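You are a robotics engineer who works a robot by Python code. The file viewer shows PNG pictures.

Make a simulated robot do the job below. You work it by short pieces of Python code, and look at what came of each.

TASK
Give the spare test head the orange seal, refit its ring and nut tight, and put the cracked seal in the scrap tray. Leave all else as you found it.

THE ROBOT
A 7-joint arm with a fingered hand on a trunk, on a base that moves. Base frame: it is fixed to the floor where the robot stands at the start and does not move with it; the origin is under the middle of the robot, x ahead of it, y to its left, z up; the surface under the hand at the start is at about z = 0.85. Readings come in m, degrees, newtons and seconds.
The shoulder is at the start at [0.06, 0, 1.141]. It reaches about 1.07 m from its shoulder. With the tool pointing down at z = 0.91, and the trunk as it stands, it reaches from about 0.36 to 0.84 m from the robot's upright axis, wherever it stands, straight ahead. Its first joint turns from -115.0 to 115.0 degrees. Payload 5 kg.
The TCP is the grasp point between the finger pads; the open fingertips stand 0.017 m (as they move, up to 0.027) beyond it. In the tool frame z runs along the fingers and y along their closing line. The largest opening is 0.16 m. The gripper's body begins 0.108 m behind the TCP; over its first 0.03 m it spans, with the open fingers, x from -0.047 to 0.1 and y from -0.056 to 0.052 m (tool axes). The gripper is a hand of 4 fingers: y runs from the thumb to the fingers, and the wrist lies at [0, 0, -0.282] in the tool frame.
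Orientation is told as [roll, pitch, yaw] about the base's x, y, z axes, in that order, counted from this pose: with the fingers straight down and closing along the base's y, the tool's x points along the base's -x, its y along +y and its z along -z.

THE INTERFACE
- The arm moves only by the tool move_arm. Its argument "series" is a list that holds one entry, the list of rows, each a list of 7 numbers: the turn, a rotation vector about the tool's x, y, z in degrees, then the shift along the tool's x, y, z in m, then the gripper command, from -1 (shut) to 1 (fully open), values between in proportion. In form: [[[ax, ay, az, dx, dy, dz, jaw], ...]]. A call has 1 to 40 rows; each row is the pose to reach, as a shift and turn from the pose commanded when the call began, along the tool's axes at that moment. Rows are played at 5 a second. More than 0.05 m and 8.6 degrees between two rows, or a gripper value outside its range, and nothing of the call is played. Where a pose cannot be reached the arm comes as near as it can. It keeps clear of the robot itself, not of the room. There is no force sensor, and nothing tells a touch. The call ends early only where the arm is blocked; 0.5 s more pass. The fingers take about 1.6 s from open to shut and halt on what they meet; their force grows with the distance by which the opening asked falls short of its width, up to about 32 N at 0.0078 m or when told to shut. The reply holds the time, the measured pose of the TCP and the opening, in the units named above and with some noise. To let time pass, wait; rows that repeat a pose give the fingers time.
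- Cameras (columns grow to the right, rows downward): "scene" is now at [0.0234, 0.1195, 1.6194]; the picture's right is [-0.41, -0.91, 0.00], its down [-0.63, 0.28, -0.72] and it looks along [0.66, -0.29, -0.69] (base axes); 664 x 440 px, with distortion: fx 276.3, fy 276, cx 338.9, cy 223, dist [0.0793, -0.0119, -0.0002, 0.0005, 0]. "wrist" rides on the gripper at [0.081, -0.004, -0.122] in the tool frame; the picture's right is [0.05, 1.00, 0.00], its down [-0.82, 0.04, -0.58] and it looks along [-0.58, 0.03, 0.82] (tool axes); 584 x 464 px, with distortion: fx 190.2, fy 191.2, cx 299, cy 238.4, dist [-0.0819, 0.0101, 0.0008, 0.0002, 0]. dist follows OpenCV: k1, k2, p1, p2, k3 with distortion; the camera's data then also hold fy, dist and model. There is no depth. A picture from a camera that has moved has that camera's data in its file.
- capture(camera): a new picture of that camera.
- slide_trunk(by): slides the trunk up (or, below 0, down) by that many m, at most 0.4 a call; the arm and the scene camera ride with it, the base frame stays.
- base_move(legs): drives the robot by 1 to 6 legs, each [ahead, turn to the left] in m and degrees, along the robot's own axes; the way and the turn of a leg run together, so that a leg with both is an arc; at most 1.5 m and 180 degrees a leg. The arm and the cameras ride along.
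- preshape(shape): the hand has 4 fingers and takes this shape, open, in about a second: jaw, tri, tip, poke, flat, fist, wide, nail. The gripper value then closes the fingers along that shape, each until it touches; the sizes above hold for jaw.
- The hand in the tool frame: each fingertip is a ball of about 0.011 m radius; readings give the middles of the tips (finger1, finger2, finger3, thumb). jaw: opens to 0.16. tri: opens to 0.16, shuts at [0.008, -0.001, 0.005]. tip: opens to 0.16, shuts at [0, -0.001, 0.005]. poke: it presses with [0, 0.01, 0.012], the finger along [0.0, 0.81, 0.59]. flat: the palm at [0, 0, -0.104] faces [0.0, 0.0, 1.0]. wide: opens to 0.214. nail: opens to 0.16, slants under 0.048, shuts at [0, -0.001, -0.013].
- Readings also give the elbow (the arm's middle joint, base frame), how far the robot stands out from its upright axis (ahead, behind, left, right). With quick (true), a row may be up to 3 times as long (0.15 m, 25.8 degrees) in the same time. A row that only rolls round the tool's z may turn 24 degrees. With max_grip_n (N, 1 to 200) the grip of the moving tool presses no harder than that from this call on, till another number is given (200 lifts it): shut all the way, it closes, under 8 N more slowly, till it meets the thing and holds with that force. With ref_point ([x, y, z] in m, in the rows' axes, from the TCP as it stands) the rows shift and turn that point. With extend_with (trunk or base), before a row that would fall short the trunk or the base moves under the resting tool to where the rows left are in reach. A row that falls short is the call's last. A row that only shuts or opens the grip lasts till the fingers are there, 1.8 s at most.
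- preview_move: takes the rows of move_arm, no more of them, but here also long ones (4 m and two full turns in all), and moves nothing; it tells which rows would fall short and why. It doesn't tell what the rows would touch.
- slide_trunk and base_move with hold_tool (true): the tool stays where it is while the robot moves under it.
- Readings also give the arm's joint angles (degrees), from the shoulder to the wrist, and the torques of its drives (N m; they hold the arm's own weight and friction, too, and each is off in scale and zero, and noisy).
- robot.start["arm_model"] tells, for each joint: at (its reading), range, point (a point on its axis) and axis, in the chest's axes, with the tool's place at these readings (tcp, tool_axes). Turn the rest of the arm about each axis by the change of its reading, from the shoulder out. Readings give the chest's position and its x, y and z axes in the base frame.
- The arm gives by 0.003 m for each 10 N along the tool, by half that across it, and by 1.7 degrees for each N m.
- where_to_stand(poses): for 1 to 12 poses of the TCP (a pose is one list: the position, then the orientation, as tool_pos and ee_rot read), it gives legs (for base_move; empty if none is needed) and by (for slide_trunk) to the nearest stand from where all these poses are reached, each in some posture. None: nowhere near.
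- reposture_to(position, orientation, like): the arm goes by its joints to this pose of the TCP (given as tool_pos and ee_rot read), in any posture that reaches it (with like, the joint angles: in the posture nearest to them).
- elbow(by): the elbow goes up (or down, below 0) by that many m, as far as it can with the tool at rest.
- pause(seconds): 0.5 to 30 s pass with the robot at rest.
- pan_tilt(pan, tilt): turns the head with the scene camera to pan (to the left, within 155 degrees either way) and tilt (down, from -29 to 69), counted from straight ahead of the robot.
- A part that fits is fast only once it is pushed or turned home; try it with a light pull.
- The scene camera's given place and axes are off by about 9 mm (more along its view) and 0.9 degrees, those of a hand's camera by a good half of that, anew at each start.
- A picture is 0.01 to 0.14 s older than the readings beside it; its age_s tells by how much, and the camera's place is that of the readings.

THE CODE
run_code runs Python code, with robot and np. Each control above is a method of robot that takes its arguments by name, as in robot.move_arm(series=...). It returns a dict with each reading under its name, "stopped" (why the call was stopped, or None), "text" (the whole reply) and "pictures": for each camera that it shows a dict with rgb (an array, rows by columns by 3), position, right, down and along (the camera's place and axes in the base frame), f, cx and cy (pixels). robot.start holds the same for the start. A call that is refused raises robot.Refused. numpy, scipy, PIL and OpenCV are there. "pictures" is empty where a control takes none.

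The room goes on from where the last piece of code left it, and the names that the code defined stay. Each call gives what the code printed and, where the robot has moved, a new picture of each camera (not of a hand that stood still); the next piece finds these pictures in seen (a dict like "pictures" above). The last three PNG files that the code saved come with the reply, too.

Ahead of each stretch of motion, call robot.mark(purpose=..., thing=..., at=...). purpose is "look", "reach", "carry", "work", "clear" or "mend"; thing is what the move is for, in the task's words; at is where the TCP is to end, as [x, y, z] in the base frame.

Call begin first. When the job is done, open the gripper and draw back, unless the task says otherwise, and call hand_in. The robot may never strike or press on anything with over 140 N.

Request:
begin()

```text
The code runs in /workdir/runs/start0.
clock: 0.0
tool_pos: [0.5322, 0.2082, 1.1422]
ee_rot: [0.0, 0.0, 0.0]
gripper_width: 0.1599
shape: jaw
fingertips: [[0.0298, 0.0896, 0.0073], [-0.0002, 0.09, 0.0071], [-0.0299, 0.0901, 0.0062], [0.0001, -0.0908, 0.0035]]
joint angles: [-9.4, 14.2, 17.1, 94.4, -29.2, 85.5, -87.5]
joint torques: [-0.57, -19.27, 0.83, -11.69, 0.15, 0.08, 0.08]
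elbow: [0.1911, 0.0347, 1.51]
trunk travel left (down, up): [-0.75, 0.24]
robot x, y, heading: [-0.0002, -0.0017, 0.0]
stands out: [0.583, 0.302, 0.345, 0.345]
chest position: [0.0009, -0.0006, 1.1409]
chest axes: [[1.0, 0.0, 0.0], [0.0, 1.0, -0.0001], [0.0, 0.0001, 1.0]]
head pan, tilt: [-24.0, 44.0]
at 0 s; pictures: scene, wrist
```

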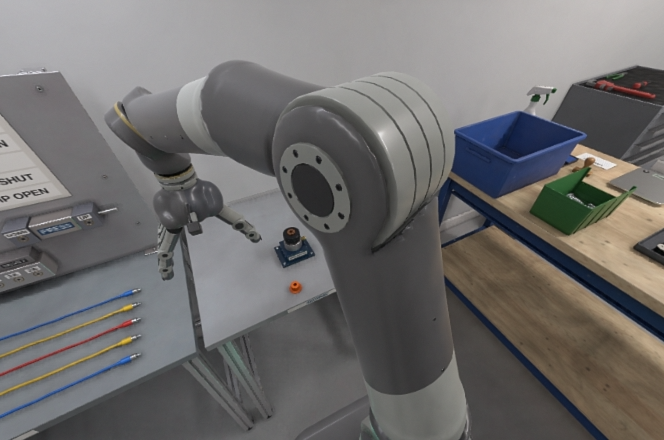

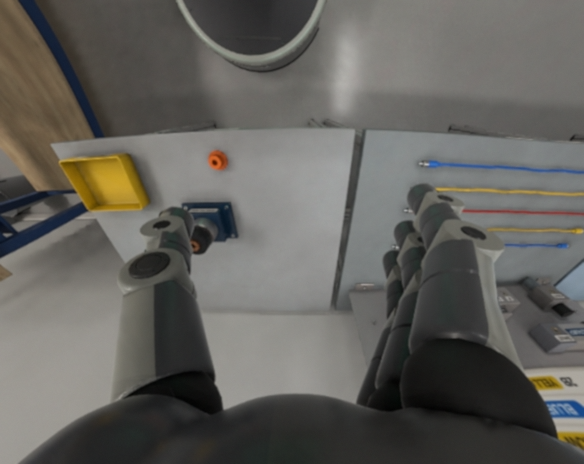

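```python
from PIL import Image
import cv2, json
print(robot.start.keys())
for k,v in robot.start.items():
    if k not in ('pictures','text'): print(k, v)
for c,p in robot.start['pictures'].items():
    print(c, {k:v for k,v in p.items() if k!='rgb'}, p['rgb'].shape)
def crop(p, box, s, name):
    im=Image.fromarray(p['rgb']).crop(box)
    im=im.resize((im.width*s, im.height*s), Image.BICUBIC); im.save(name)
P0=robot.start['pictures']
crop(P0['scene'],(230,190,370,320),7,'a.png')
crop(P0['wrist'],(40,120,280,290),5,'b.png')
print([m for m in dir(robot) if not m.startswith('_')])
```

```text
dict_keys(['stopped', 'text', 'clock', 'tool_pos', 'ee_rot', 'gripper_width', 'shape', 'fingertips', 'joint angles', 'joint torques', 'elbow', 'trunk travel left (down, up)', 'robot x, y, heading', 'stands out', 'chest position', 'chest axes', 'head pan, tilt', 'pictures', 'arm_model'])
stopped None
clock 0.0
tool_pos [0.5322, 0.2082, 1.1422]
ee_rot [0.0, 0.0, 0.0]
gripper_width 0.1599
shape jaw
fingertips [[0.0298, 0.0896, 0.0073], [-0.0002, 0.09, 0.0071], [-0.0299, 0.0901, 0.0062], [0.0001, -0.0908, 0.0035]]
joint angles [-9.4, 14.2, 17.1, 94.4, -29.2, 85.5, -87.5]
joint torques [-0.57, -19.27, 0.83, -11.69, 0.15, 0.08, 0.08]
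elbow [0.1911, 0.0347, 1.51]
trunk travel left (down, up) [-0.75, 0.24]
robot x, y, heading [-0.0002, -0.0017, 0.0]
stands out [0.583, 0.302, 0.345, 0.345]
chest position [0.0009, -0.0006, 1.1409]
chest axes [[1.0, 0.0, 0.0], [0.0, 1.0, -0.0001], [0.0, 0.0001, 1.0]]
head pan, tilt [-24.0, 44.0]
arm_model {'at': [-9.37, 14.19, 17.1, 94.4, -29.16, 85.55, -87.52], 'range': [[-112.0, 112.0], [-18.0, 155.0], [-147.0, 147.0], [2.0, 147.0], [-164.0, 164.0], [-164.0, 164.0], [-172.0, 172.0]], 'point': [[0.06, -0.0001, -0.0999], [0.06, -0.0001, 0.0001], [0.088, 0.0045, 0.1126], [0.1878, 0.0327, 0.3659], [0.3063, 0.0906, 0.3647], [0.5322, 0.2073, 0.2823], [0.5322, 0.2073, 0.2123]], 'axis': [[0.0, 0.0001, -1.0], [-0.1628, 0.9867, 0.0001], [0.2419, 0.0398, 0.9695], [-0.4369, 0.8966, 0.0722], [0.8453, 0.4367, -0.308], [-0.0374, 0.8654, -0.4997], [0.0002, 0.0005, -1.0]], 'slides': [False, False, False, False, False, False, False], 'tcp': [0.5323, 0.2074, 0.0006], 'tool_axes': [[-1.0, 0.0, -0.0002], [0.0, 1.0, 0.0005], [0.0002, 0.0005, -1.0]]}
scene {'position': array([0.0234, 0.1195, 1.6194]), 'right': array([-4.072e-01, -9.133e-01,  1.000e-04]), 'down': array([-0.6344,  0.2828, -0.7194]), 'along': array([ 0.657 , -0.2931, -0.6946]), 'f': 276.3, 'cx': 338.9, 'cy': 223.0, 'fy': 276.0, 'dist': array([ 0.0793, -0.0119, -0.0002,  0.0005,  0.    ]), 'model': 'radial', 'age_s': 0.038} (440, 664, 3)
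wrist {'position': array([0.4515, 0.2022, 1.2638]), 'right': array([-5.250e-02,  9.987e-01, -4.000e-04]), 'down': array([0.8153, 0.043 , 0.5775]), 'along': array([ 0.5767,  0.03  , -0.8164]), 'f': 190.2, 'cx': 299.0, 'cy': 238.4, 'fy': 191.2, 'dist': array([-0.0819,  0.0101,  0.0008,  0.0002,  0.    ]), 'model': 'radial', 'age_s': 0.046} (464, 584, 3)
['Refused', 'start']
at 0 s; pictures: a.png, b.png
```

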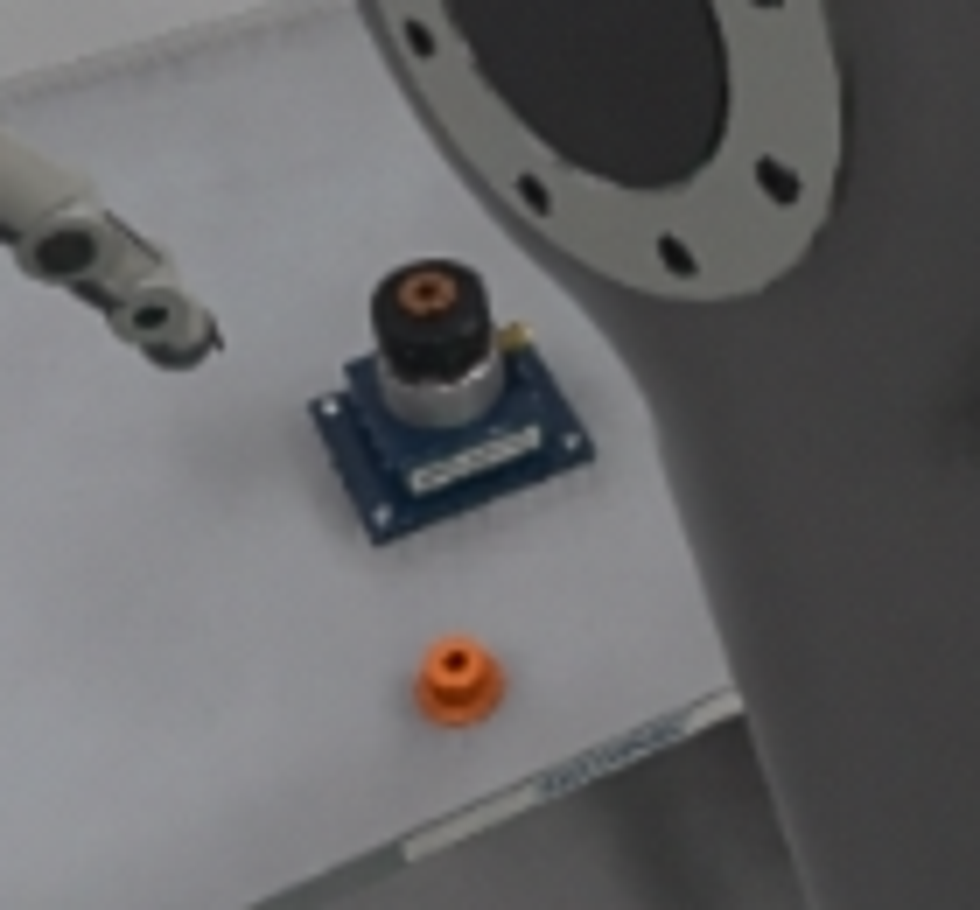

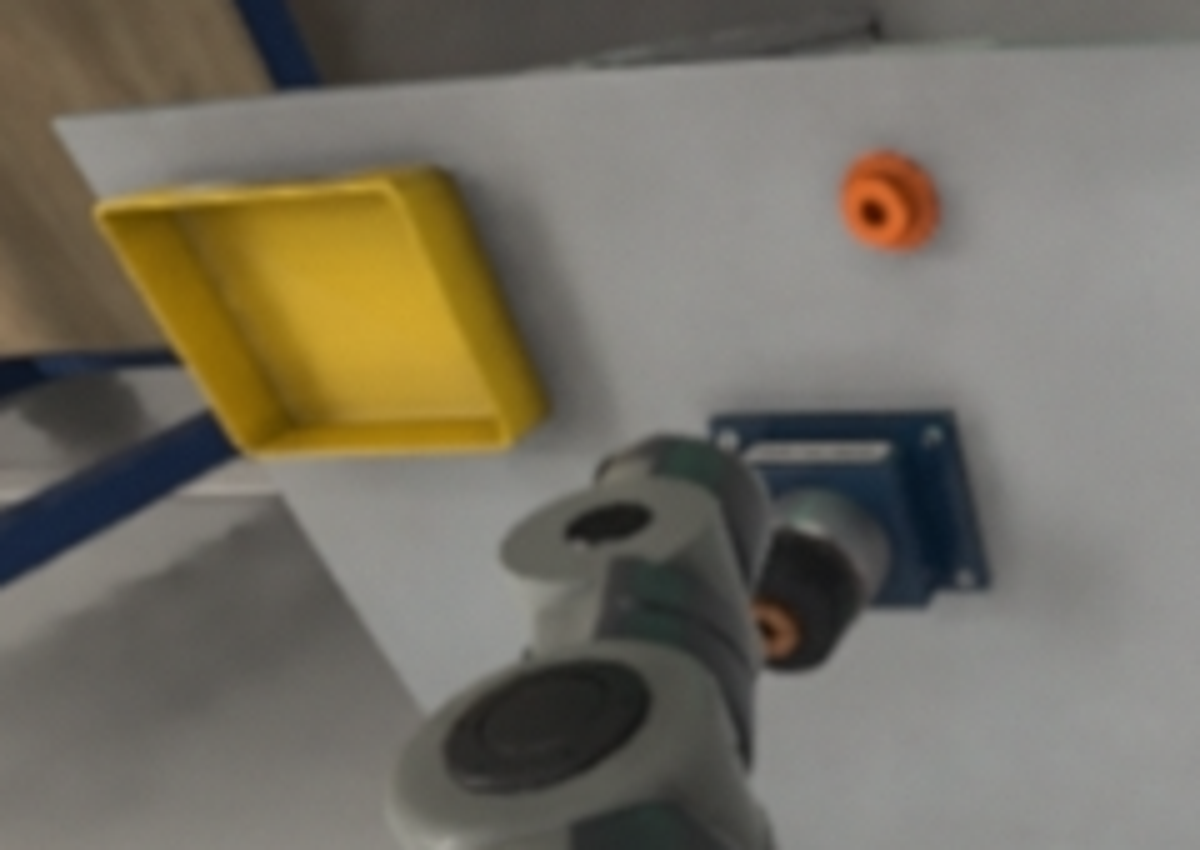

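```python
from scipy.spatial.transform import Rotation as Rot
def K(p): return np.array([[p['f'],0,p['cx']],[0,p['fy'],p['cy']],[0,0,1.]])
def Rc(p):
    M=np.array([p['right'],p['down'],p['along']]).T
    u,s,vt=np.linalg.svd(M); return u@vt
def ray(p,uv):
    n=cv2.undistortPoints(np.array([[uv]],float),K(p),np.array(p['dist'],float))[0,0]
    d=Rc(p)@np.array([n[0],n[1],1.]); return np.array(p['position']),d/np.linalg.norm(d)
def onz(p,uv,z):
    o,d=ray(p,uv); return o+d*(z-o[2])/d[2]
def proj(p,X):
    X=np.atleast_2d(np.array(X,float)); Xc=(X-np.array(p['position']))@Rc(p)
    return cv2.projectPoints(Xc,np.zeros(3),np.zeros(3),K(p),np.array(p['dist'],float))[0][:,0]
def tri(obs):
    A=np.zeros((3,3));b=np.zeros(3);rs=[ray(p,uv) for p,uv in obs]
    for o,d in rs:
        M=np.eye(3)-np.outer(d,d);A+=M;b+=M@o
    X=np.linalg.solve(A,b)
    return X,[float(np.linalg.norm(np.cross(X-o,d))) for o,d in rs]
def avg(cam,n=8):
    ps=[robot.capture(camera=cam)['pictures'][cam] for i in range(n)]
    p=dict(ps[-1]); p['rgb']=np.mean([q['rgb'].astype(float) for q in ps],0).round().astype(np.uint8)
    for k in ('position','right','down','along'): p[k]=np.mean([q[k] for q in ps],0)
    return p
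def crop(p, box, s, name, gamma=1.0):
    a=p['rgb']
    if gamma!=1: a=(255*(a/255.)**gamma).astype(np.uint8)
    im=Image.fromarray(a).crop(box)
    im=im.resize((im.width*s, im.height*s), Image.BICUBIC); im.save(name)
def cp(box,s,uv): return (box[0]+(uv[0]+.5)/s-.5, box[1]+(uv[1]+.5)/s-.5)
bs=(230,190);bw=(40,120)
S,W=P0['scene'],P0['wrist']
for nm,a,b in [('seal top',(456,660),(874,211)),('head top',(428,290),(768,630)),('screw near left',(381,515),(933,435)),('screw far left',(330,407),(964,579)),('screw near right',(572,441),(727,440))]:
    print(nm,tri([(S,cp(bs,7,a)),(W,cp(bw,5,b))]))
for uv in [(100,210),(390,180),(510,445),(245,452)]:
    print(onz(W,cp(bw,5,uv),0.88))
S0=avg('scene');W0=avg('wrist')
crop(S0,(260,215,330,305),12,'a.png',0.7)
r=robot.capture(camera='scene'); print(r['clock'])
```

```text
seal top (array([0.54780862, 0.03792957, 0.86061352]), [0.006840534181472349, 0.006840534181472453])
head top (array([6.87560938e-01, 6.93191667e-04, 9.59310511e-01]), [0.006973811014951177, 0.006973811014951225])
screw near left (array([0.64924923, 0.04589388, 0.85589487]), [0.008362348496499904, 0.008362348496499838])
screw far left (array([0.72225714, 0.05219715, 0.86539033]), [0.009410421986289967, 0.009410421986289942])
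screw near right (array([ 0.65272751, -0.05427865,  0.86017894]), [0.008348935414923776, 0.008348935414923708])
[ 0.54746836 -0.30979071  0.88      ]
[ 0.53648987 -0.16335449  0.88      ]
[ 0.65647324 -0.15810652  0.88      ]
[ 0.66402643 -0.30666411  0.88      ]
Traceback (most recent call last):
  File "code2", line 40, in <module>
    r=robot.capture(camera='scene'); print(r['clock'])
                                           ~^^^^^^^^^
KeyError: 'clock'
at 0 s; pictures: a.png
```

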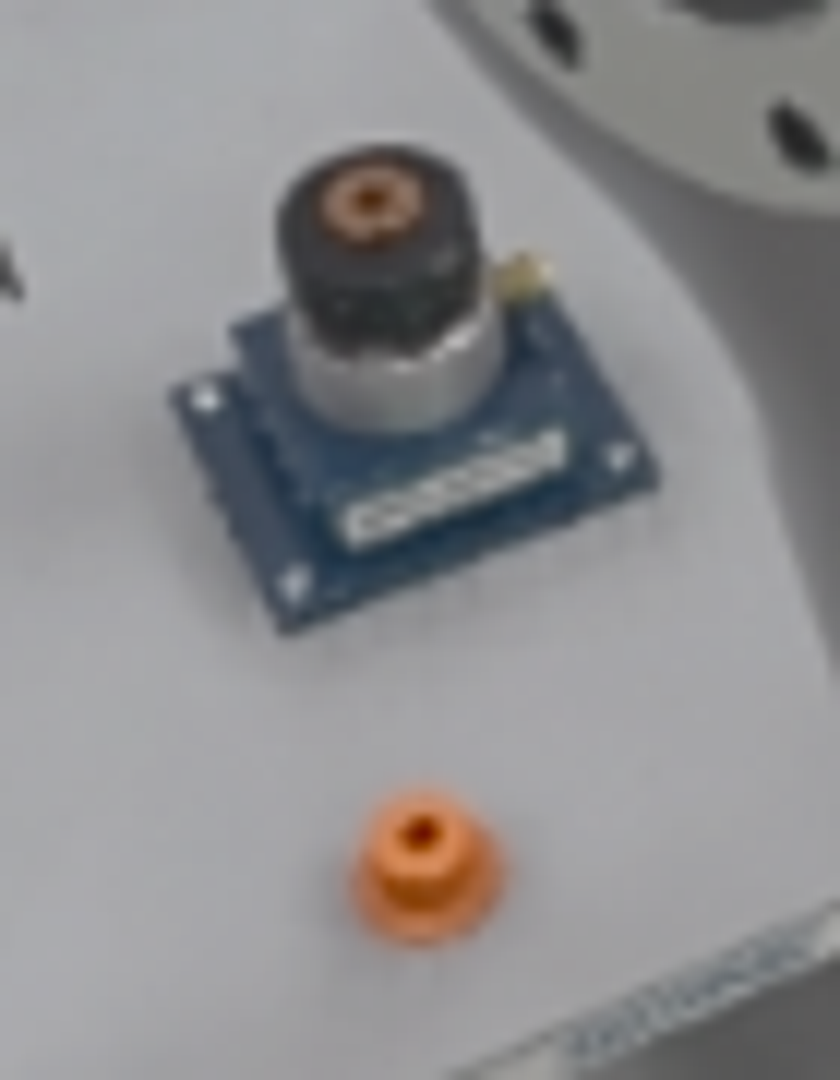

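```python
crop(S0,(0,40,340,440),3,'a.png',0.8)
crop(W0,(0,100,584,464),3,'b.png',0.8)
print(r.keys(), r['text'])
```

```text
dict_keys(['stopped', 'text', 'taken', 'pictures']) taken
at 0 s; pictures: a.png, b.png
```

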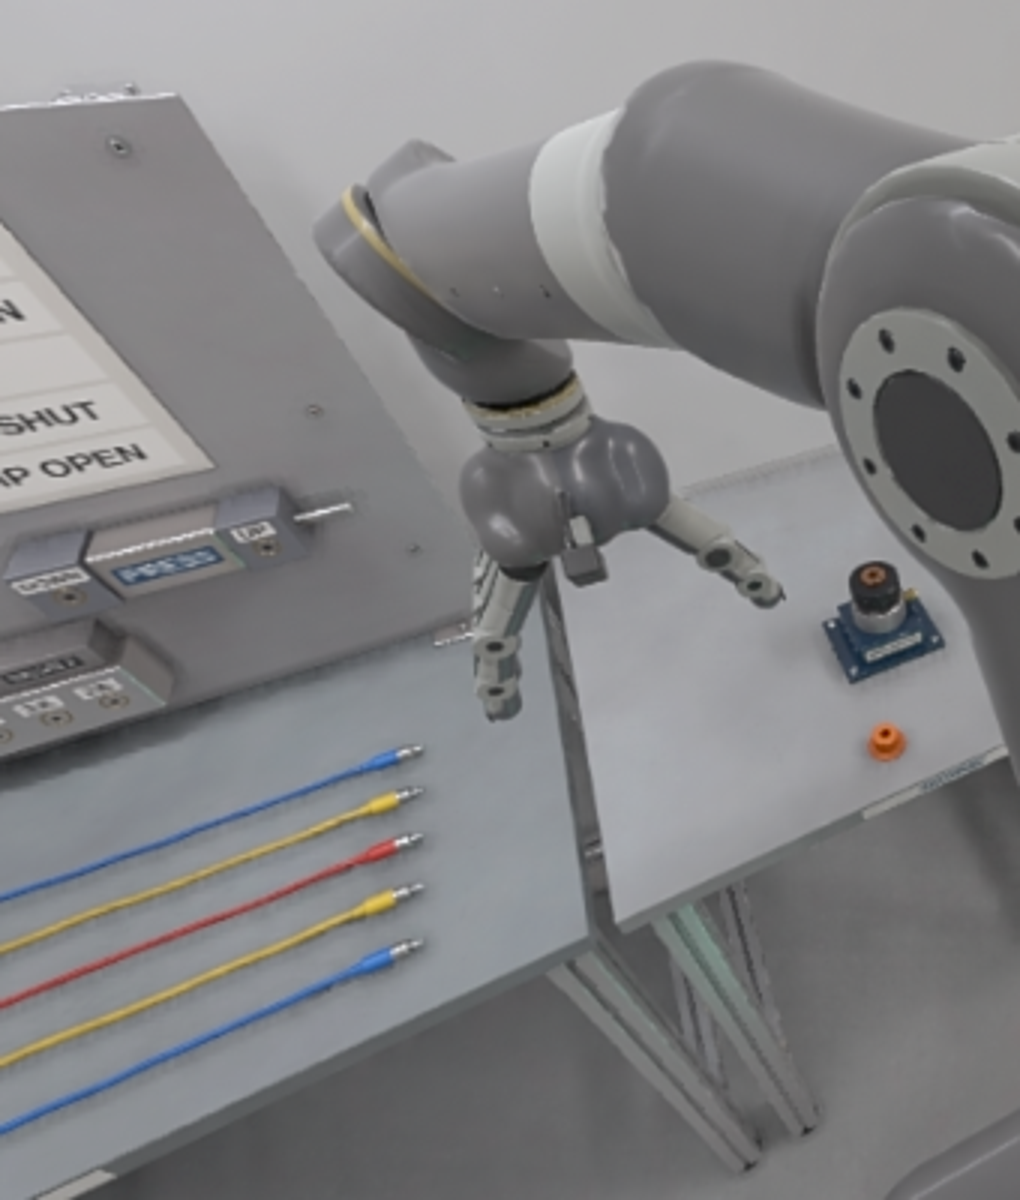

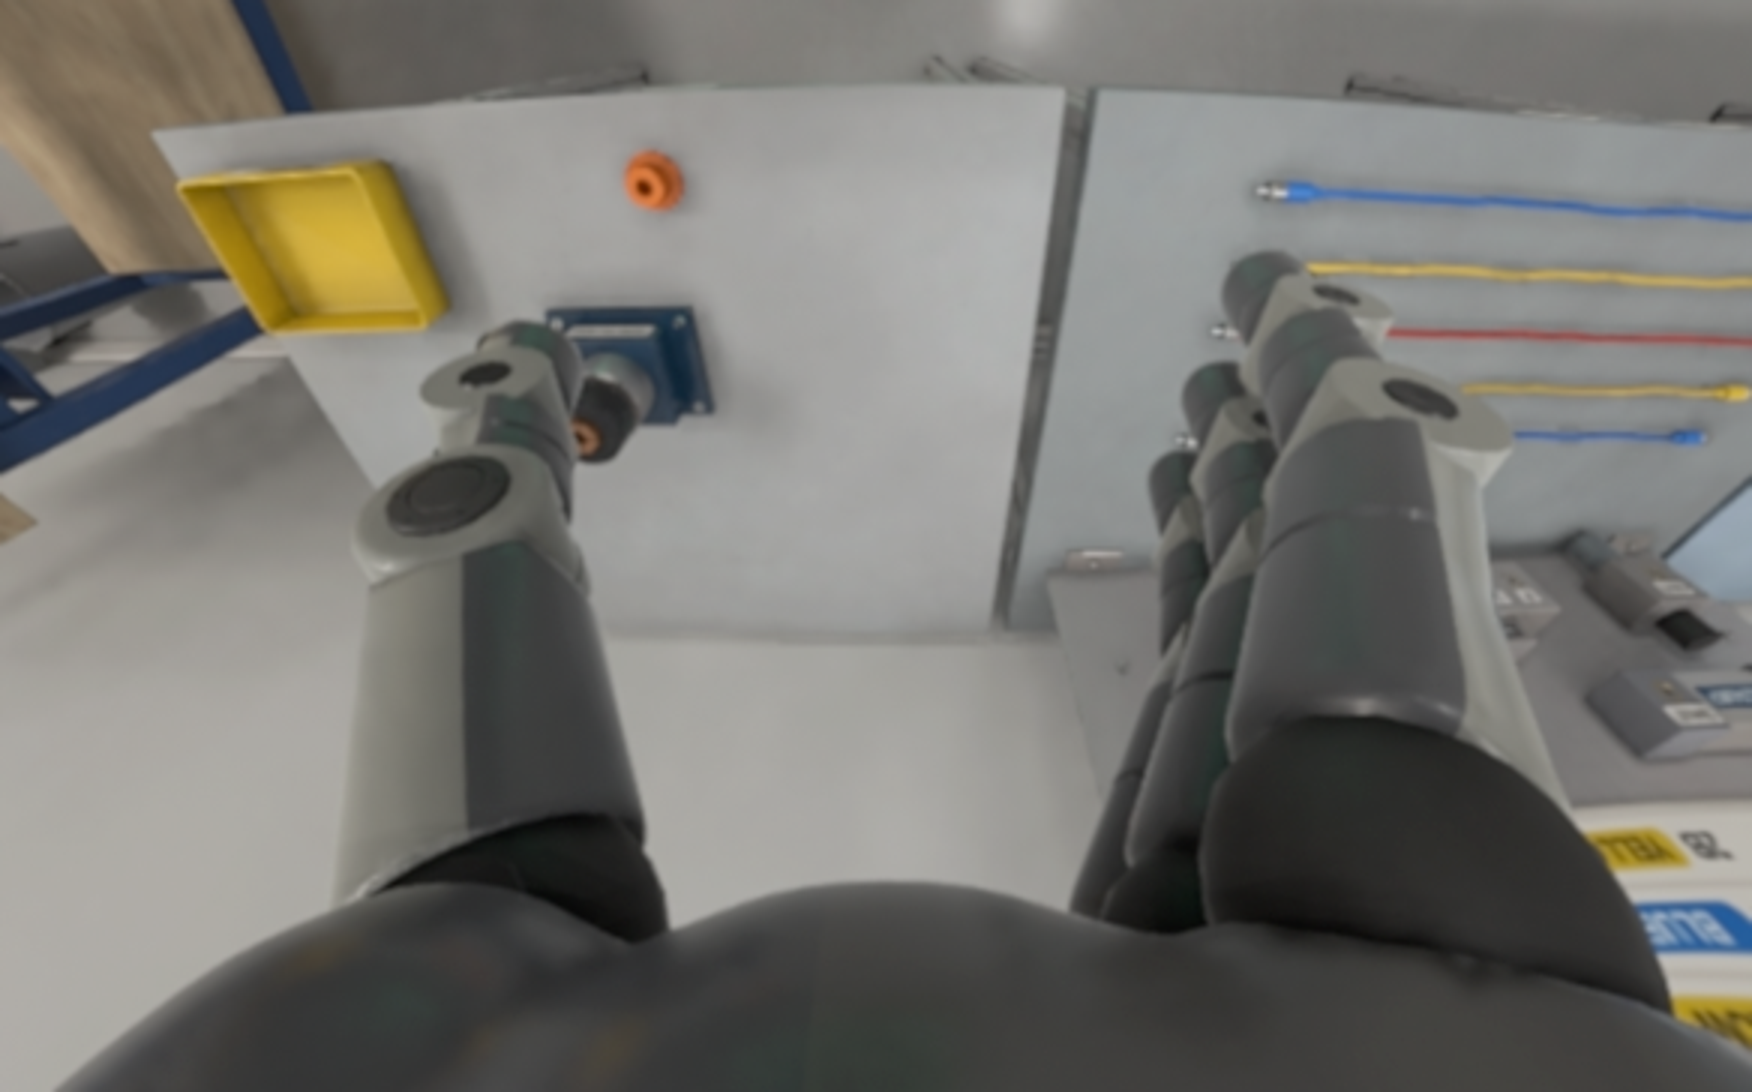

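```python
R0=np.diag([-1.,1,-1])
def Rt(rpy): return Rot.from_euler('xyz',rpy,degrees=True).as_matrix()@R0
cmd={'p':np.array([0.5322,0.2080,1.1420]),'yaw':0.0,'jaw':1.0}
last={'r':robot.start}
LOG=[]
def rows_for(path):
    R=Rt([0,0,cmd['yaw']]); out=[]
    for p,yaw,jaw in path:
        d=R.T@(np.array(p)-cmd['p'])
        out.append([0.,0.,float(-(yaw-cmd['yaw'])),*map(float,d),float(np.clip(jaw,-1,1))])
    return out
def seg(a,b,n=None,v=0.03,w=8.0):
    p0,y0,j0=a;p1,y1,j1=b;p0=np.array(p0,float);p1=np.array(p1,float)
    if n is None: n=max(1,int(np.ceil(max(np.linalg.norm(p1-p0)/v,abs(y1-y0)/w)-1e-9)))
    return [(p0+(p1-p0)*t,y0+(y1-y0)*t,j0+(j1-j0)*t) for t in np.arange(1,n+1)/n]
def cur(): return (cmd['p'].copy(),cmd['yaw'],cmd['jaw'])
def show(r):
    print('t',r['clock'],'stop',r['stopped'],'pos',r['tool_pos'],'rot',r['ee_rot'],'w',r['gripper_width'])
    print('  cmd',cmd['p'].round(4),round(cmd['yaw'],1),round(cmd['jaw'],3),'q',r['joint angles'],'tq',r['joint torques'])
    print('  tips',r['fingertips'])
def play(path,quiet=False,**kw):
    r=robot.move_arm(series=[rows_for(path)],**kw)
    cmd['p']=np.array(path[-1][0],float);cmd['yaw']=path[-1][1];cmd['jaw']=path[-1][2]
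    last['r']=r;LOG.append((cur(),{k:v for k,v in r.items() if k!='pictures'}))
    if not quiet: show(r)
    if r['stopped']: print(r['text'])
    return r
def jw(width): return width/0.08-1
path=seg(cur(),([0.645,0.04,1.06],-40,1))
path+=seg(path[-1],([0.69,0.0,1.02],-145,1),n=7)
path+=seg(path[-1],([0.69,0.0,0.94],-250,1),n=7)
r=robot.preview_move(series=[rows_for(path)]); print(r['text'])
```

```text
every row is in reach
fingertips at the last pose, as now bent (base frame): [[0.616, -0.059, 0.932], [0.606, -0.031, 0.932], [0.595, -0.003, 0.932], [0.777, 0.031, 0.935]]
at 0 s; pictures: scene, wrist
```

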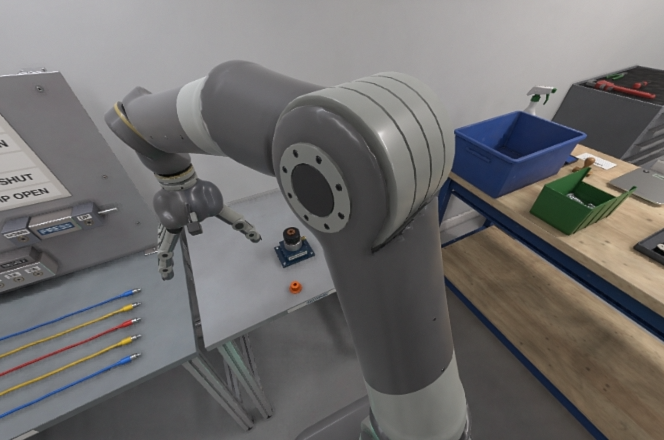

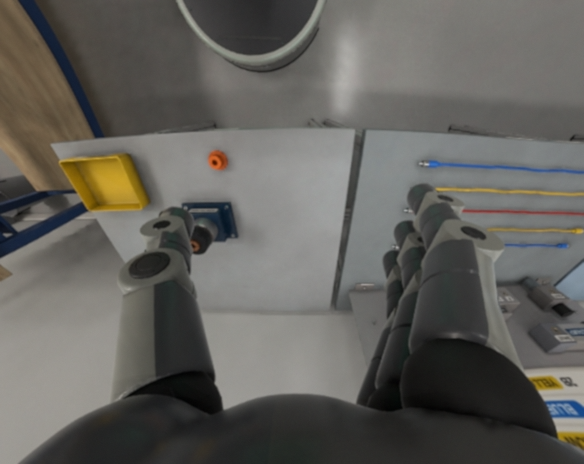

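```python
V=[]
def view(name=None,n=8):
    p=avg('wrist',n); p['cmd']=cur(); p['r']={k:v for k,v in last['r'].items() if k!='pictures'}; V.append(p); return p
W0['cmd']=cur(); W0['r']={k:v for k,v in robot.start.items() if k!='pictures'}; V.append(W0)
robot.mark(purpose='reach',thing='nut of the spare test head',at=[0.69,0.0,0.94])
r=play(seg(cur(),([0.655,0.035,1.03],-45,1)))
p=view()
print(proj(p,[0.688,0,0.93]))
u,v=proj(p,[0.688,0,0.9])[0].astype(int)
crop(p,(u-90,v-90,u+90,v+90),6,'a.png',0.7); print(u-90,v-90)
```

```text
t 2.1 stop None pos [0.6549, 0.0347, 1.0289] rot [0.2, 0.2, -45.1] w 0.1599
  cmd [0.655 0.035 1.03 ] -45.0 1.0 q [-0.1, 30.1, 4.4, 87.2, -22.8, 73.9, -60.7] tq [-0.35, -25.37, 0.9, -10.81, 0.16, -0.07, 0.11]
  tips [[0.0296, 0.0892, 0.0059], [-0.0002, 0.0904, 0.0063], [-0.0303, 0.0901, 0.0059], [0.0001, -0.0908, 0.0035]]
[[296.46880993 221.11422325]]
206 120
at 2 s; pictures: scene, wrist, a.png
```

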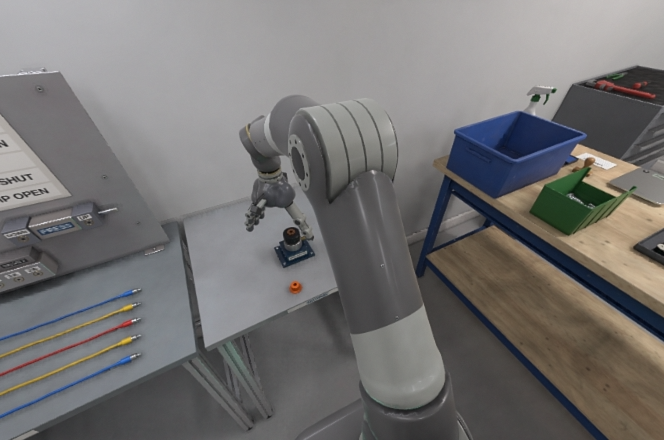

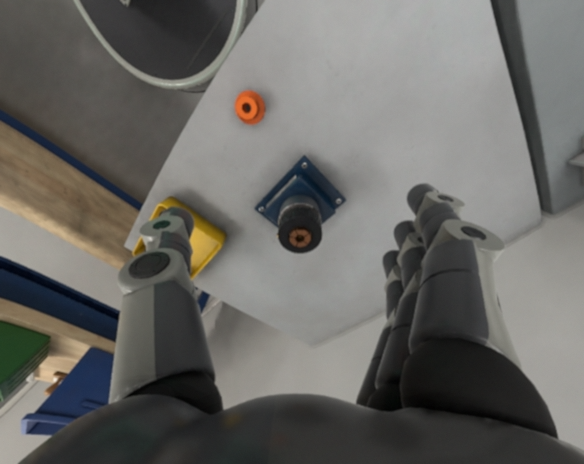

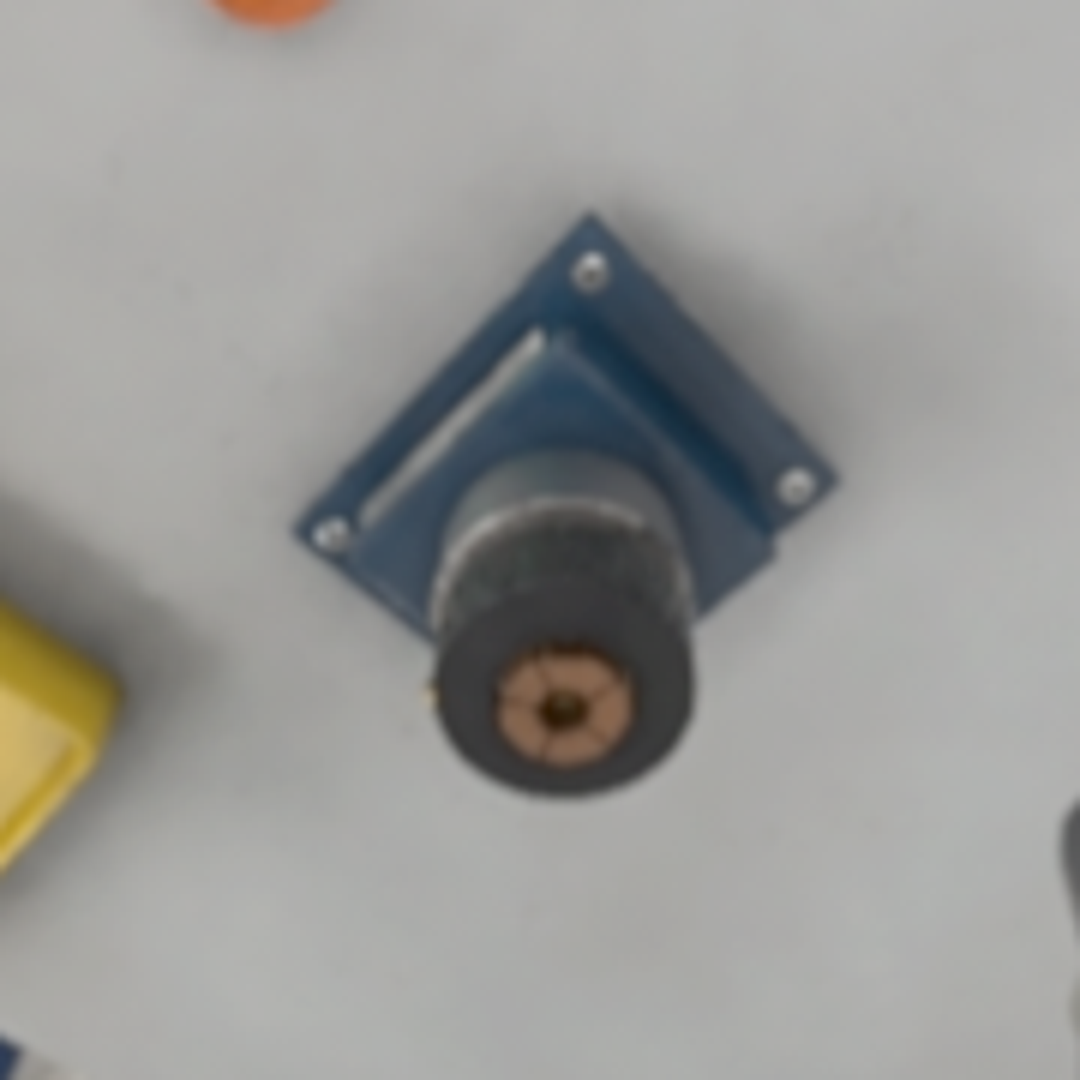

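```python
b1=(206,120)
OBS={} # name -> list of (view index, uv)
def ob(name,i,uv): OBS.setdefault(name,[]).append((i,np.array(uv,float)))
ob('sNL',0,cp(bw,5,(933,435)));ob('sFL',0,cp(bw,5,(964,579)));ob('sNR',0,cp(bw,5,(727,440)));ob('old',0,cp(bw,5,(768,630)));ob('new',0,cp(bw,5,(874,211)))
ob('sNL',1,cp(b1,6,(590,271)));ob('sFL',1,cp(b1,6,(796,486)));ob('sNR',1,cp(b1,6,(331,534)));ob('old',1,cp(b1,6,(563,709)));ob('new',1,(246.3,107.6))
for k,o in OBS.items(): print(k,tri([(V[i],uv) for i,uv in o]))
crop(V[1],(225,82,275,132),14,'b.png',0.8)
r=play(seg(cur(),([0.685,0.0,1.005],-140,1)))
p=view()
u,v=proj(p,[0.688,0,0.9])[0].astype(int)
crop(p,(u-90,v-90,u+90,v+90),6,'a.png',0.7); print(u-90,v-90)
```

```text
sNL (array([0.65055291, 0.04595674, 0.86989192]), [0.0016079886491487786, 0.0016079886491486646])
sFL (array([0.72497014, 0.05157397, 0.87806276]), [0.0015094362371618297, 0.0015094362371620511])
sNR (array([ 0.65528842, -0.05200571,  0.87175801]), [0.0017484814577437696, 0.0017484814577436514])
old (array([6.91898490e-01, 3.89354739e-04, 9.65228635e-01]), [0.0009040458101291732, 0.0009040458101292977])
new (array([0.54893852, 0.04037459, 0.87710057]), [0.0018183255685166445, 0.0018183255685166283])
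t 5.0 stop None pos [0.6845, -0.0011, 1.005] rot [0.0, 0.0, -140.3] w 0.1599
  cmd [0.685 0.    1.005] -140.0 1.0 q [-10.6, 36.6, -15.8, 81.6, -10.5, 74.6, 22.3] tq [0.12, -27.11, -2.15, -9.54, -0.09, -0.09, 0.07]
  tips [[0.0296, 0.0892, 0.0059], [-0.0002, 0.0904, 0.0063], [-0.0303, 0.0901, 0.0059], [0.0001, -0.0908, 0.0035]]
209 92
at 5 s; pictures: scene, wrist, b.png, a.png
```

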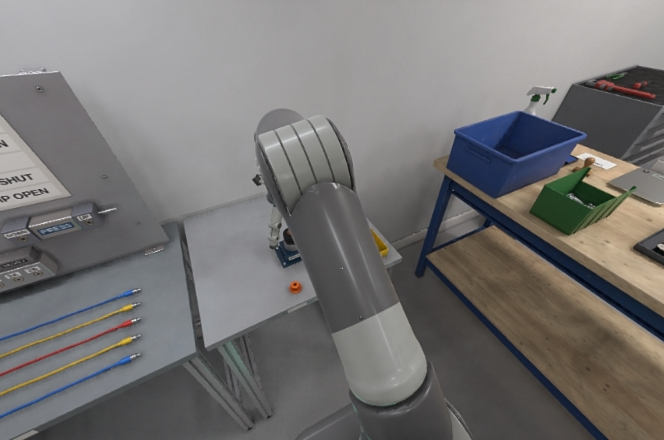

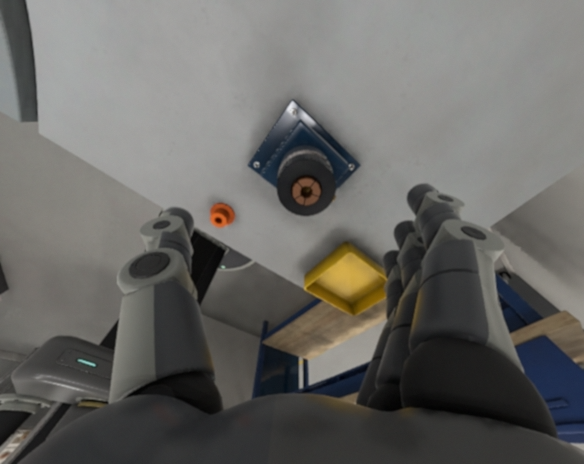

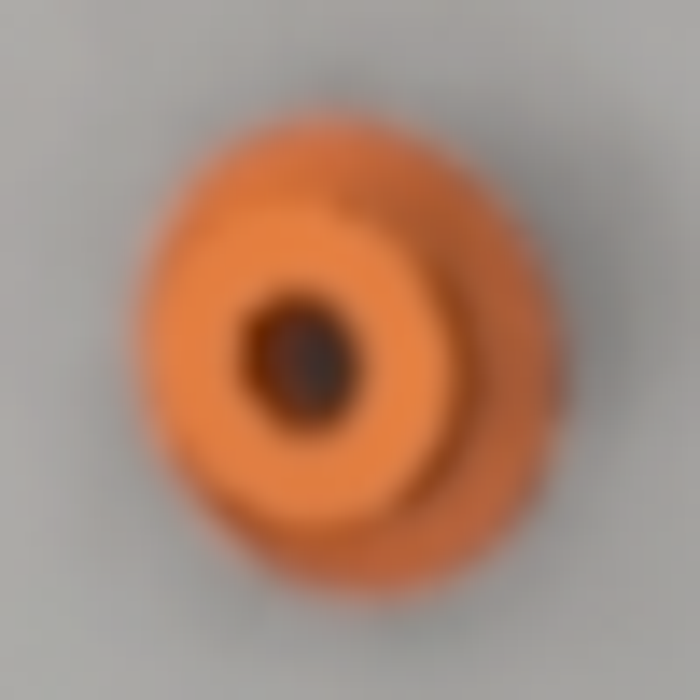

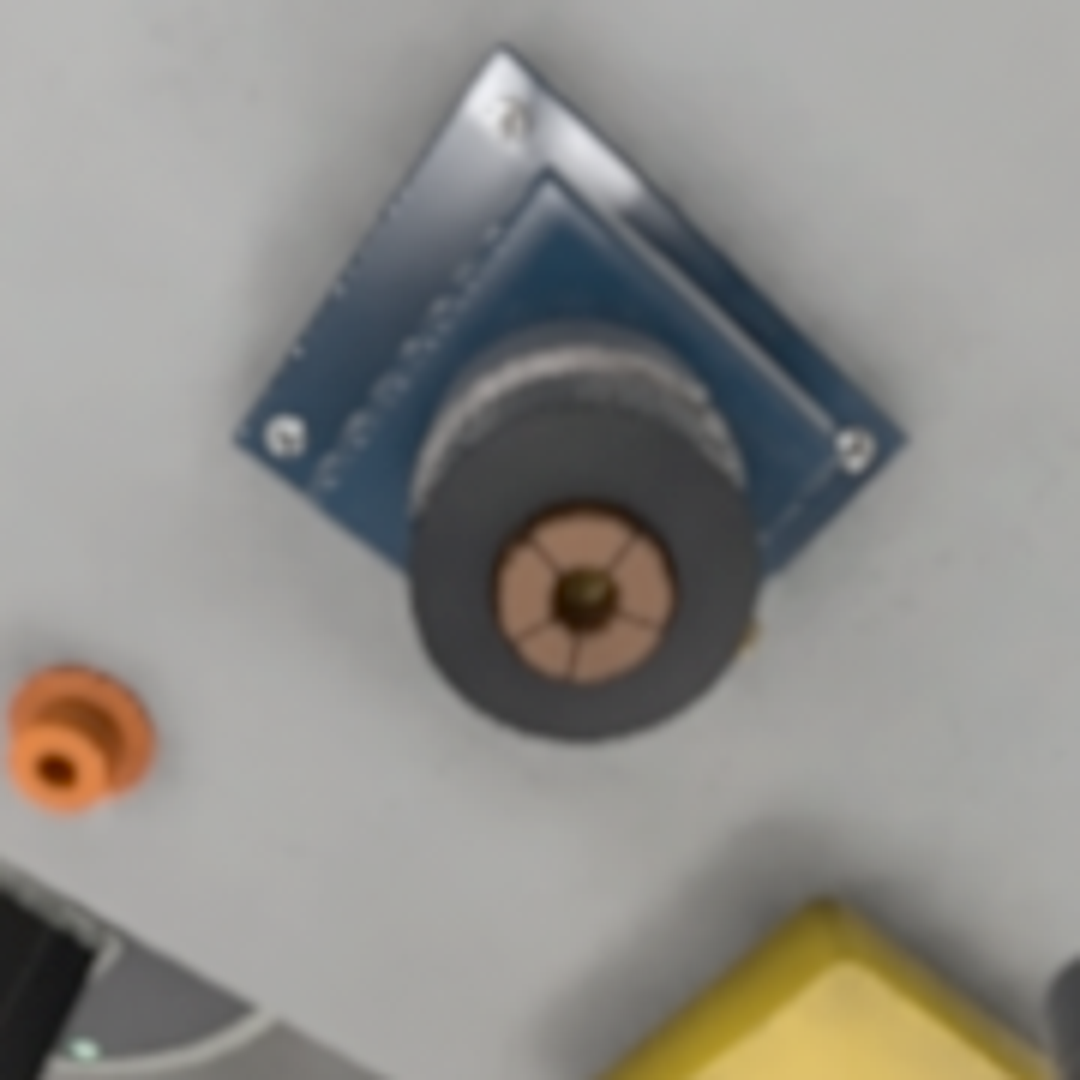

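```python
b2=(209,92)
ob('sNL',2,cp(b2,6,(286,437)));ob('sFL',2,cp(b2,6,(512,117)));ob('sFR',2,cp(b2,6,(855,449)));ob('old',2,cp(b2,6,(585,597)));ob('new',2,cp(b2,6,(57,769)))
OBS['new'][1]=(1,np.array(cp((225,82),14,(301,362))))
for k,o in OBS.items():
    if len(o)>1: print(k,tri([(V[i],uv) for i,uv in o]))
r=play(seg(cur(),([0.690,0.0,0.985],-235,jw(0.12))))
p=view()
u,v=proj(p,[0.688,0,0.9])[0].astype(int)
crop(p,(u-90,v-90,u+90,v+90),6,'a.png',0.7); print(u-90,v-90)
for i in range(3):
    q=robot.capture(camera='wrist')['pictures']['wrist']; print(q['position'],q['along'])
```

```text
sNL (array([0.65466247, 0.04644039, 0.86133773]), [0.005008951990265429, 0.0014222032932980537, 0.005937835470041931])
sFL (array([0.73557043, 0.05039552, 0.86277478]), [0.005640200423050046, 0.0017872002964331643, 0.006273851136298336])
sNR (array([ 0.65528842, -0.05200571,  0.87175801]), [0.0017484814577437696, 0.0017484814577436514])
old (array([ 0.69837715, -0.00211999,  0.95563624]), [0.004025971047525266, 0.0015282724226389343, 0.005327871056560812])
new (array([0.55001248, 0.04214345, 0.87301609]), [0.0049433694152461165, 0.0014266379869041764, 0.006183057212972782])
t 7.9 stop None pos [0.6903, 0.0002, 0.9844] rot [-0.1, -0.3, 125.0] w 0.1195
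  cmd [0.69  0.    0.985] -235.0 0.5 q [-24.1, 43.2, -37.8, 81.4, 6.3, 76.7, 105.2] tq [0.31, -27.89, -5.05, -9.54, -0.08, -0.09, -0.05]
  tips [[0.0295, 0.0671, 0.0072], [-0.0002, 0.0668, 0.0068], [-0.0298, 0.0672, 0.0076], [0.0, -0.0656, 0.0042]]
210 103
[ 0.7411 -0.0656  1.1058] [-0.3567  0.4592 -0.8136]
[ 0.7411 -0.0656  1.1058] [-0.3567  0.4592 -0.8136]
[ 0.7411 -0.0656  1.1058] [-0.3567  0.4592 -0.8136]
at 8 s; pictures: scene, wrist, a.png
```

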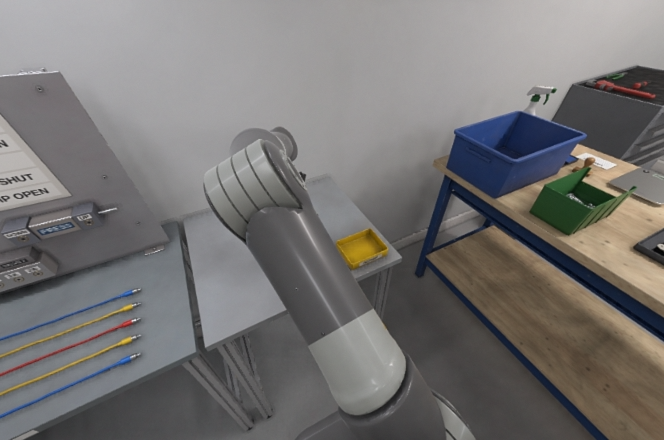

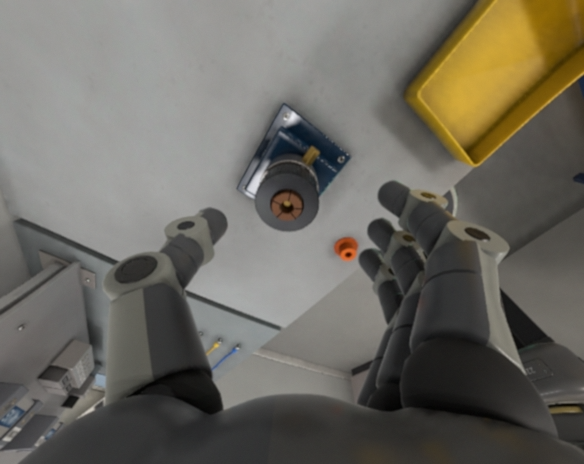

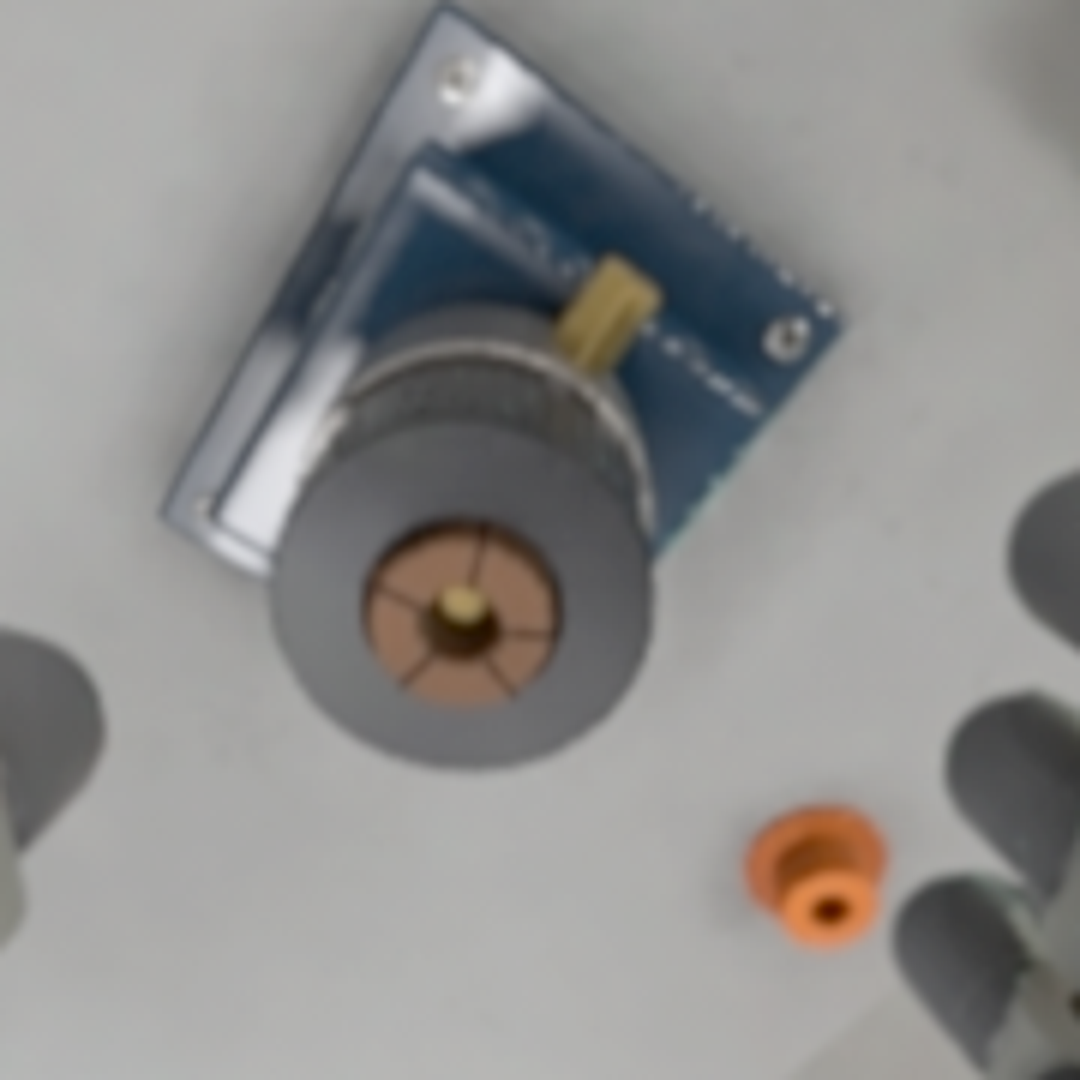

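```python
from scipy.optimize import least_squares
b3=(210,103)
ob('sFR',3,cp(b3,6,(458,79)));ob('sNR',3,cp(b3,6,(786,338)));ob('old',3,cp(b3,6,(462,620)));ob('new',3,cp(b3,6,(830,910)))
# plate corners
ob('cNL',0,cp(bw,5,(951,411)));ob('cFL',0,cp(bw,5,(991,589)));ob('cNR',0,cp(bw,5,(708,415)))
ob('cNL',1,cp(b1,6,(591,209)));ob('cFL',1,cp(b1,6,(843,481)));ob('cNR',1,cp(b1,6,(290,528)))
ob('cNL',2,cp(b2,6,(231,438)));ob('cFL',2,cp(b2,6,(501,38)));ob('cFR',2,cp(b2,6,(911,438)))
ob('cFL',3,cp(b3,6,(158,516)));ob('cFR',3,cp(b3,6,(443,-3)));ob('cNR',3,cp(b3,6,(849,318)))
HE=np.zeros(6)
def cor(p,he=None):
    he=HE if he is None else he
    R=Rc(p); R2=R@Rot.from_rotvec(he[3:]).as_matrix(); q=dict(p)
    q['position']=np.array(p['position'])+R@he[:3]; q['right'],q['down'],q['along']=R2.T
    return q
def ba():
    names=[k for k,o in OBS.items() if len(o)>1]
    X0=np.array([tri([(V[i],uv) for i,uv in OBS[k]])[0] for k in names])
    def res(x):
        he=x[:6];X=x[6:].reshape(-1,3);out=[];C={}
        for k,Xk in zip(names,X):
            for i,uv in OBS[k]:
                if i not in C: C[i]=cor(V[i],he)
                out+=list((proj(C[i],Xk)[0]-uv)/0.4)
        return np.r_[out,he[:3]/0.004,he[3:]/0.007]
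    s=least_squares(res,np.r_[np.zeros(6),X0.ravel()],x_scale=0.001,loss='soft_l1')
    cov=np.linalg.inv(s.jac.T@s.jac); sd=np.sqrt(np.diag(cov))
    print('he',s.x[:3].round(4),np.degrees(s.x[3:6]).round(2),'sd',sd[:3].round(4),np.degrees(sd[3:6]).round(2),'rms px',0.4*np.sqrt(np.mean(s.fun[:-6]**2)))
    for k,Xk,e in zip(names,s.x[6:].reshape(-1,3),sd[6:].reshape(-1,3)): print(k,Xk.round(4),e.round(4))
    return s.x[:6],dict(zip(names,s.x[6:].reshape(-1,3)))
HE,PT=ba()
for p in V:
    r_=p['r'];R=Rt(r_['ee_rot']); print((R.T@(p['position']-np.array(r_['tool_pos']))).round(4),(R.T@p['along']).round(4),(R.T@p['right']).round(4))
```

```text
he [0.0027 0.0024 0.0026] [-0.06  0.24 -0.32] sd [0.0007 0.0031 0.0042] [0.24 0.15 0.17] rms px 0.1938912380064763
sNL [0.6577 0.0464 0.863 ] [0.0005 0.0005 0.0055]
sFL [0.7381 0.051  0.8635] [0.0006 0.0006 0.0056]
sNR [ 0.6637 -0.0536  0.864 ] [0.0005 0.0005 0.0055]
old [ 0.7009 -0.0013  0.9575] [0.0004 0.0003 0.0052]
new [0.554  0.0411 0.8738] [0.0007 0.0005 0.0054]
sFR [ 0.7434 -0.0488  0.8635] [0.0006 0.0005 0.0056]
cNL [0.6475 0.0555 0.8586] [0.0005 0.0005 0.0055]
cFL [0.7465 0.0617 0.8601] [0.0005 0.0007 0.0055]
cNR [ 0.6549 -0.0642  0.8578] [0.0005 0.0006 0.0056]
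cFR [ 0.7537 -0.0575  0.8597] [0.0007 0.0006 0.0057]
[ 0.0807 -0.006  -0.1216] [-0.5767  0.03    0.8164] [5.250e-02 9.987e-01 4.000e-04]
[ 0.0801 -0.0046 -0.1228] [-0.5765  0.0298  0.8165] [0.0529 0.9986 0.001 ]
[ 0.0818 -0.0034 -0.1216] [-0.5791  0.0314  0.8147] [ 0.0521  0.9987 -0.0014]
[ 0.0824 -0.0041 -0.1218] [-0.5765  0.0302  0.8166] [5.260e-02 9.987e-01 2.000e-04]
at 8 s; pictures: none, as the robot has not moved
```

```python
from PIL import ImageDraw
AX=np.array([0.7008,-0.0013])
def circ(c,r,z,n=90):
    t=np.linspace(0,2*np.pi,n); return np.c_[c[0]+r*np.cos(t),c[1]+r*np.sin(t),np.full(n,z)]
def overlay(p,box,s,curves,name=None,gamma=0.7,dots=True):
    a=(255*(p['rgb']/255.)**gamma).astype(np.uint8)
    im=Image.fromarray(a).crop(box); im=im.resize((im.width*s,im.height*s),Image.BICUBIC); d=ImageDraw.Draw(im)
    cols=['red','lime','cyan','yellow','magenta','blue','white','orange']
    for k,c in enumerate(curves):
        uv=proj(p,c); uv=(uv-np.array(box[:2])+.5)*s-.5
        for u,v in uv: d.ellipse([u-1,v-1,u+1,v+1],fill=cols[k%8])
    if name: im.save(name)
    return im
def boxat(p,X,h):
    u,v=proj(p,X)[0].round().astype(int); return (u-h,v-h,u+h,v+h)
def tile(ims,name,nc=2):
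    w=max(i.width for i in ims);h=max(i.height for i in ims);nr=(len(ims)+nc-1)//nc
    T=Image.new('RGB',(w*nc,h*nr))
    for k,i in enumerate(ims): T.paste(i,((k%nc)*w,(k//nc)*h))
    T.save(name)
def toolpose(p):
    return np.array(p['r']['tool_pos']),Rt(p['r']['ee_rot'])
def ballrim(p,c,r=0.011):
    o=p['position'];d=c-o;L=np.linalg.norm(d);d/=L;a=np.cross(d,[0.3,0.2,1]);a/=np.linalg.norm(a);b=np.cross(d,a)
    t=np.linspace(0,2*np.pi,50)[:,None];rr=r*np.sqrt(1-(r/L)**2)
    return c-d*r*r/L+rr*(a*np.cos(t)+b*np.sin(t))
cs=[circ(AX,0.025,0.955),circ(AX,0.0125,0.9575),circ(AX,0.025,0.925),circ(AX,0.028,0.915),circ(AX,0.028,0.89)]
ims=[overlay(cor(V[i]),boxat(cor(V[i]),[*AX,0.93],h),s,cs) for i,h,s in [(0,30,12),(1,45,8),(2,45,8),(3,45,8)]]
tile(ims,'a.png')
p=cor(V[3]);tp,R=toolpose(p)
overlay(p,(150,160,460,320),5,[ballrim(p,tp+R@np.array(t)) for t in p['r']['fingertips']],'b.png')
```

```text
at 8 s; pictures: a.png, b.png
```

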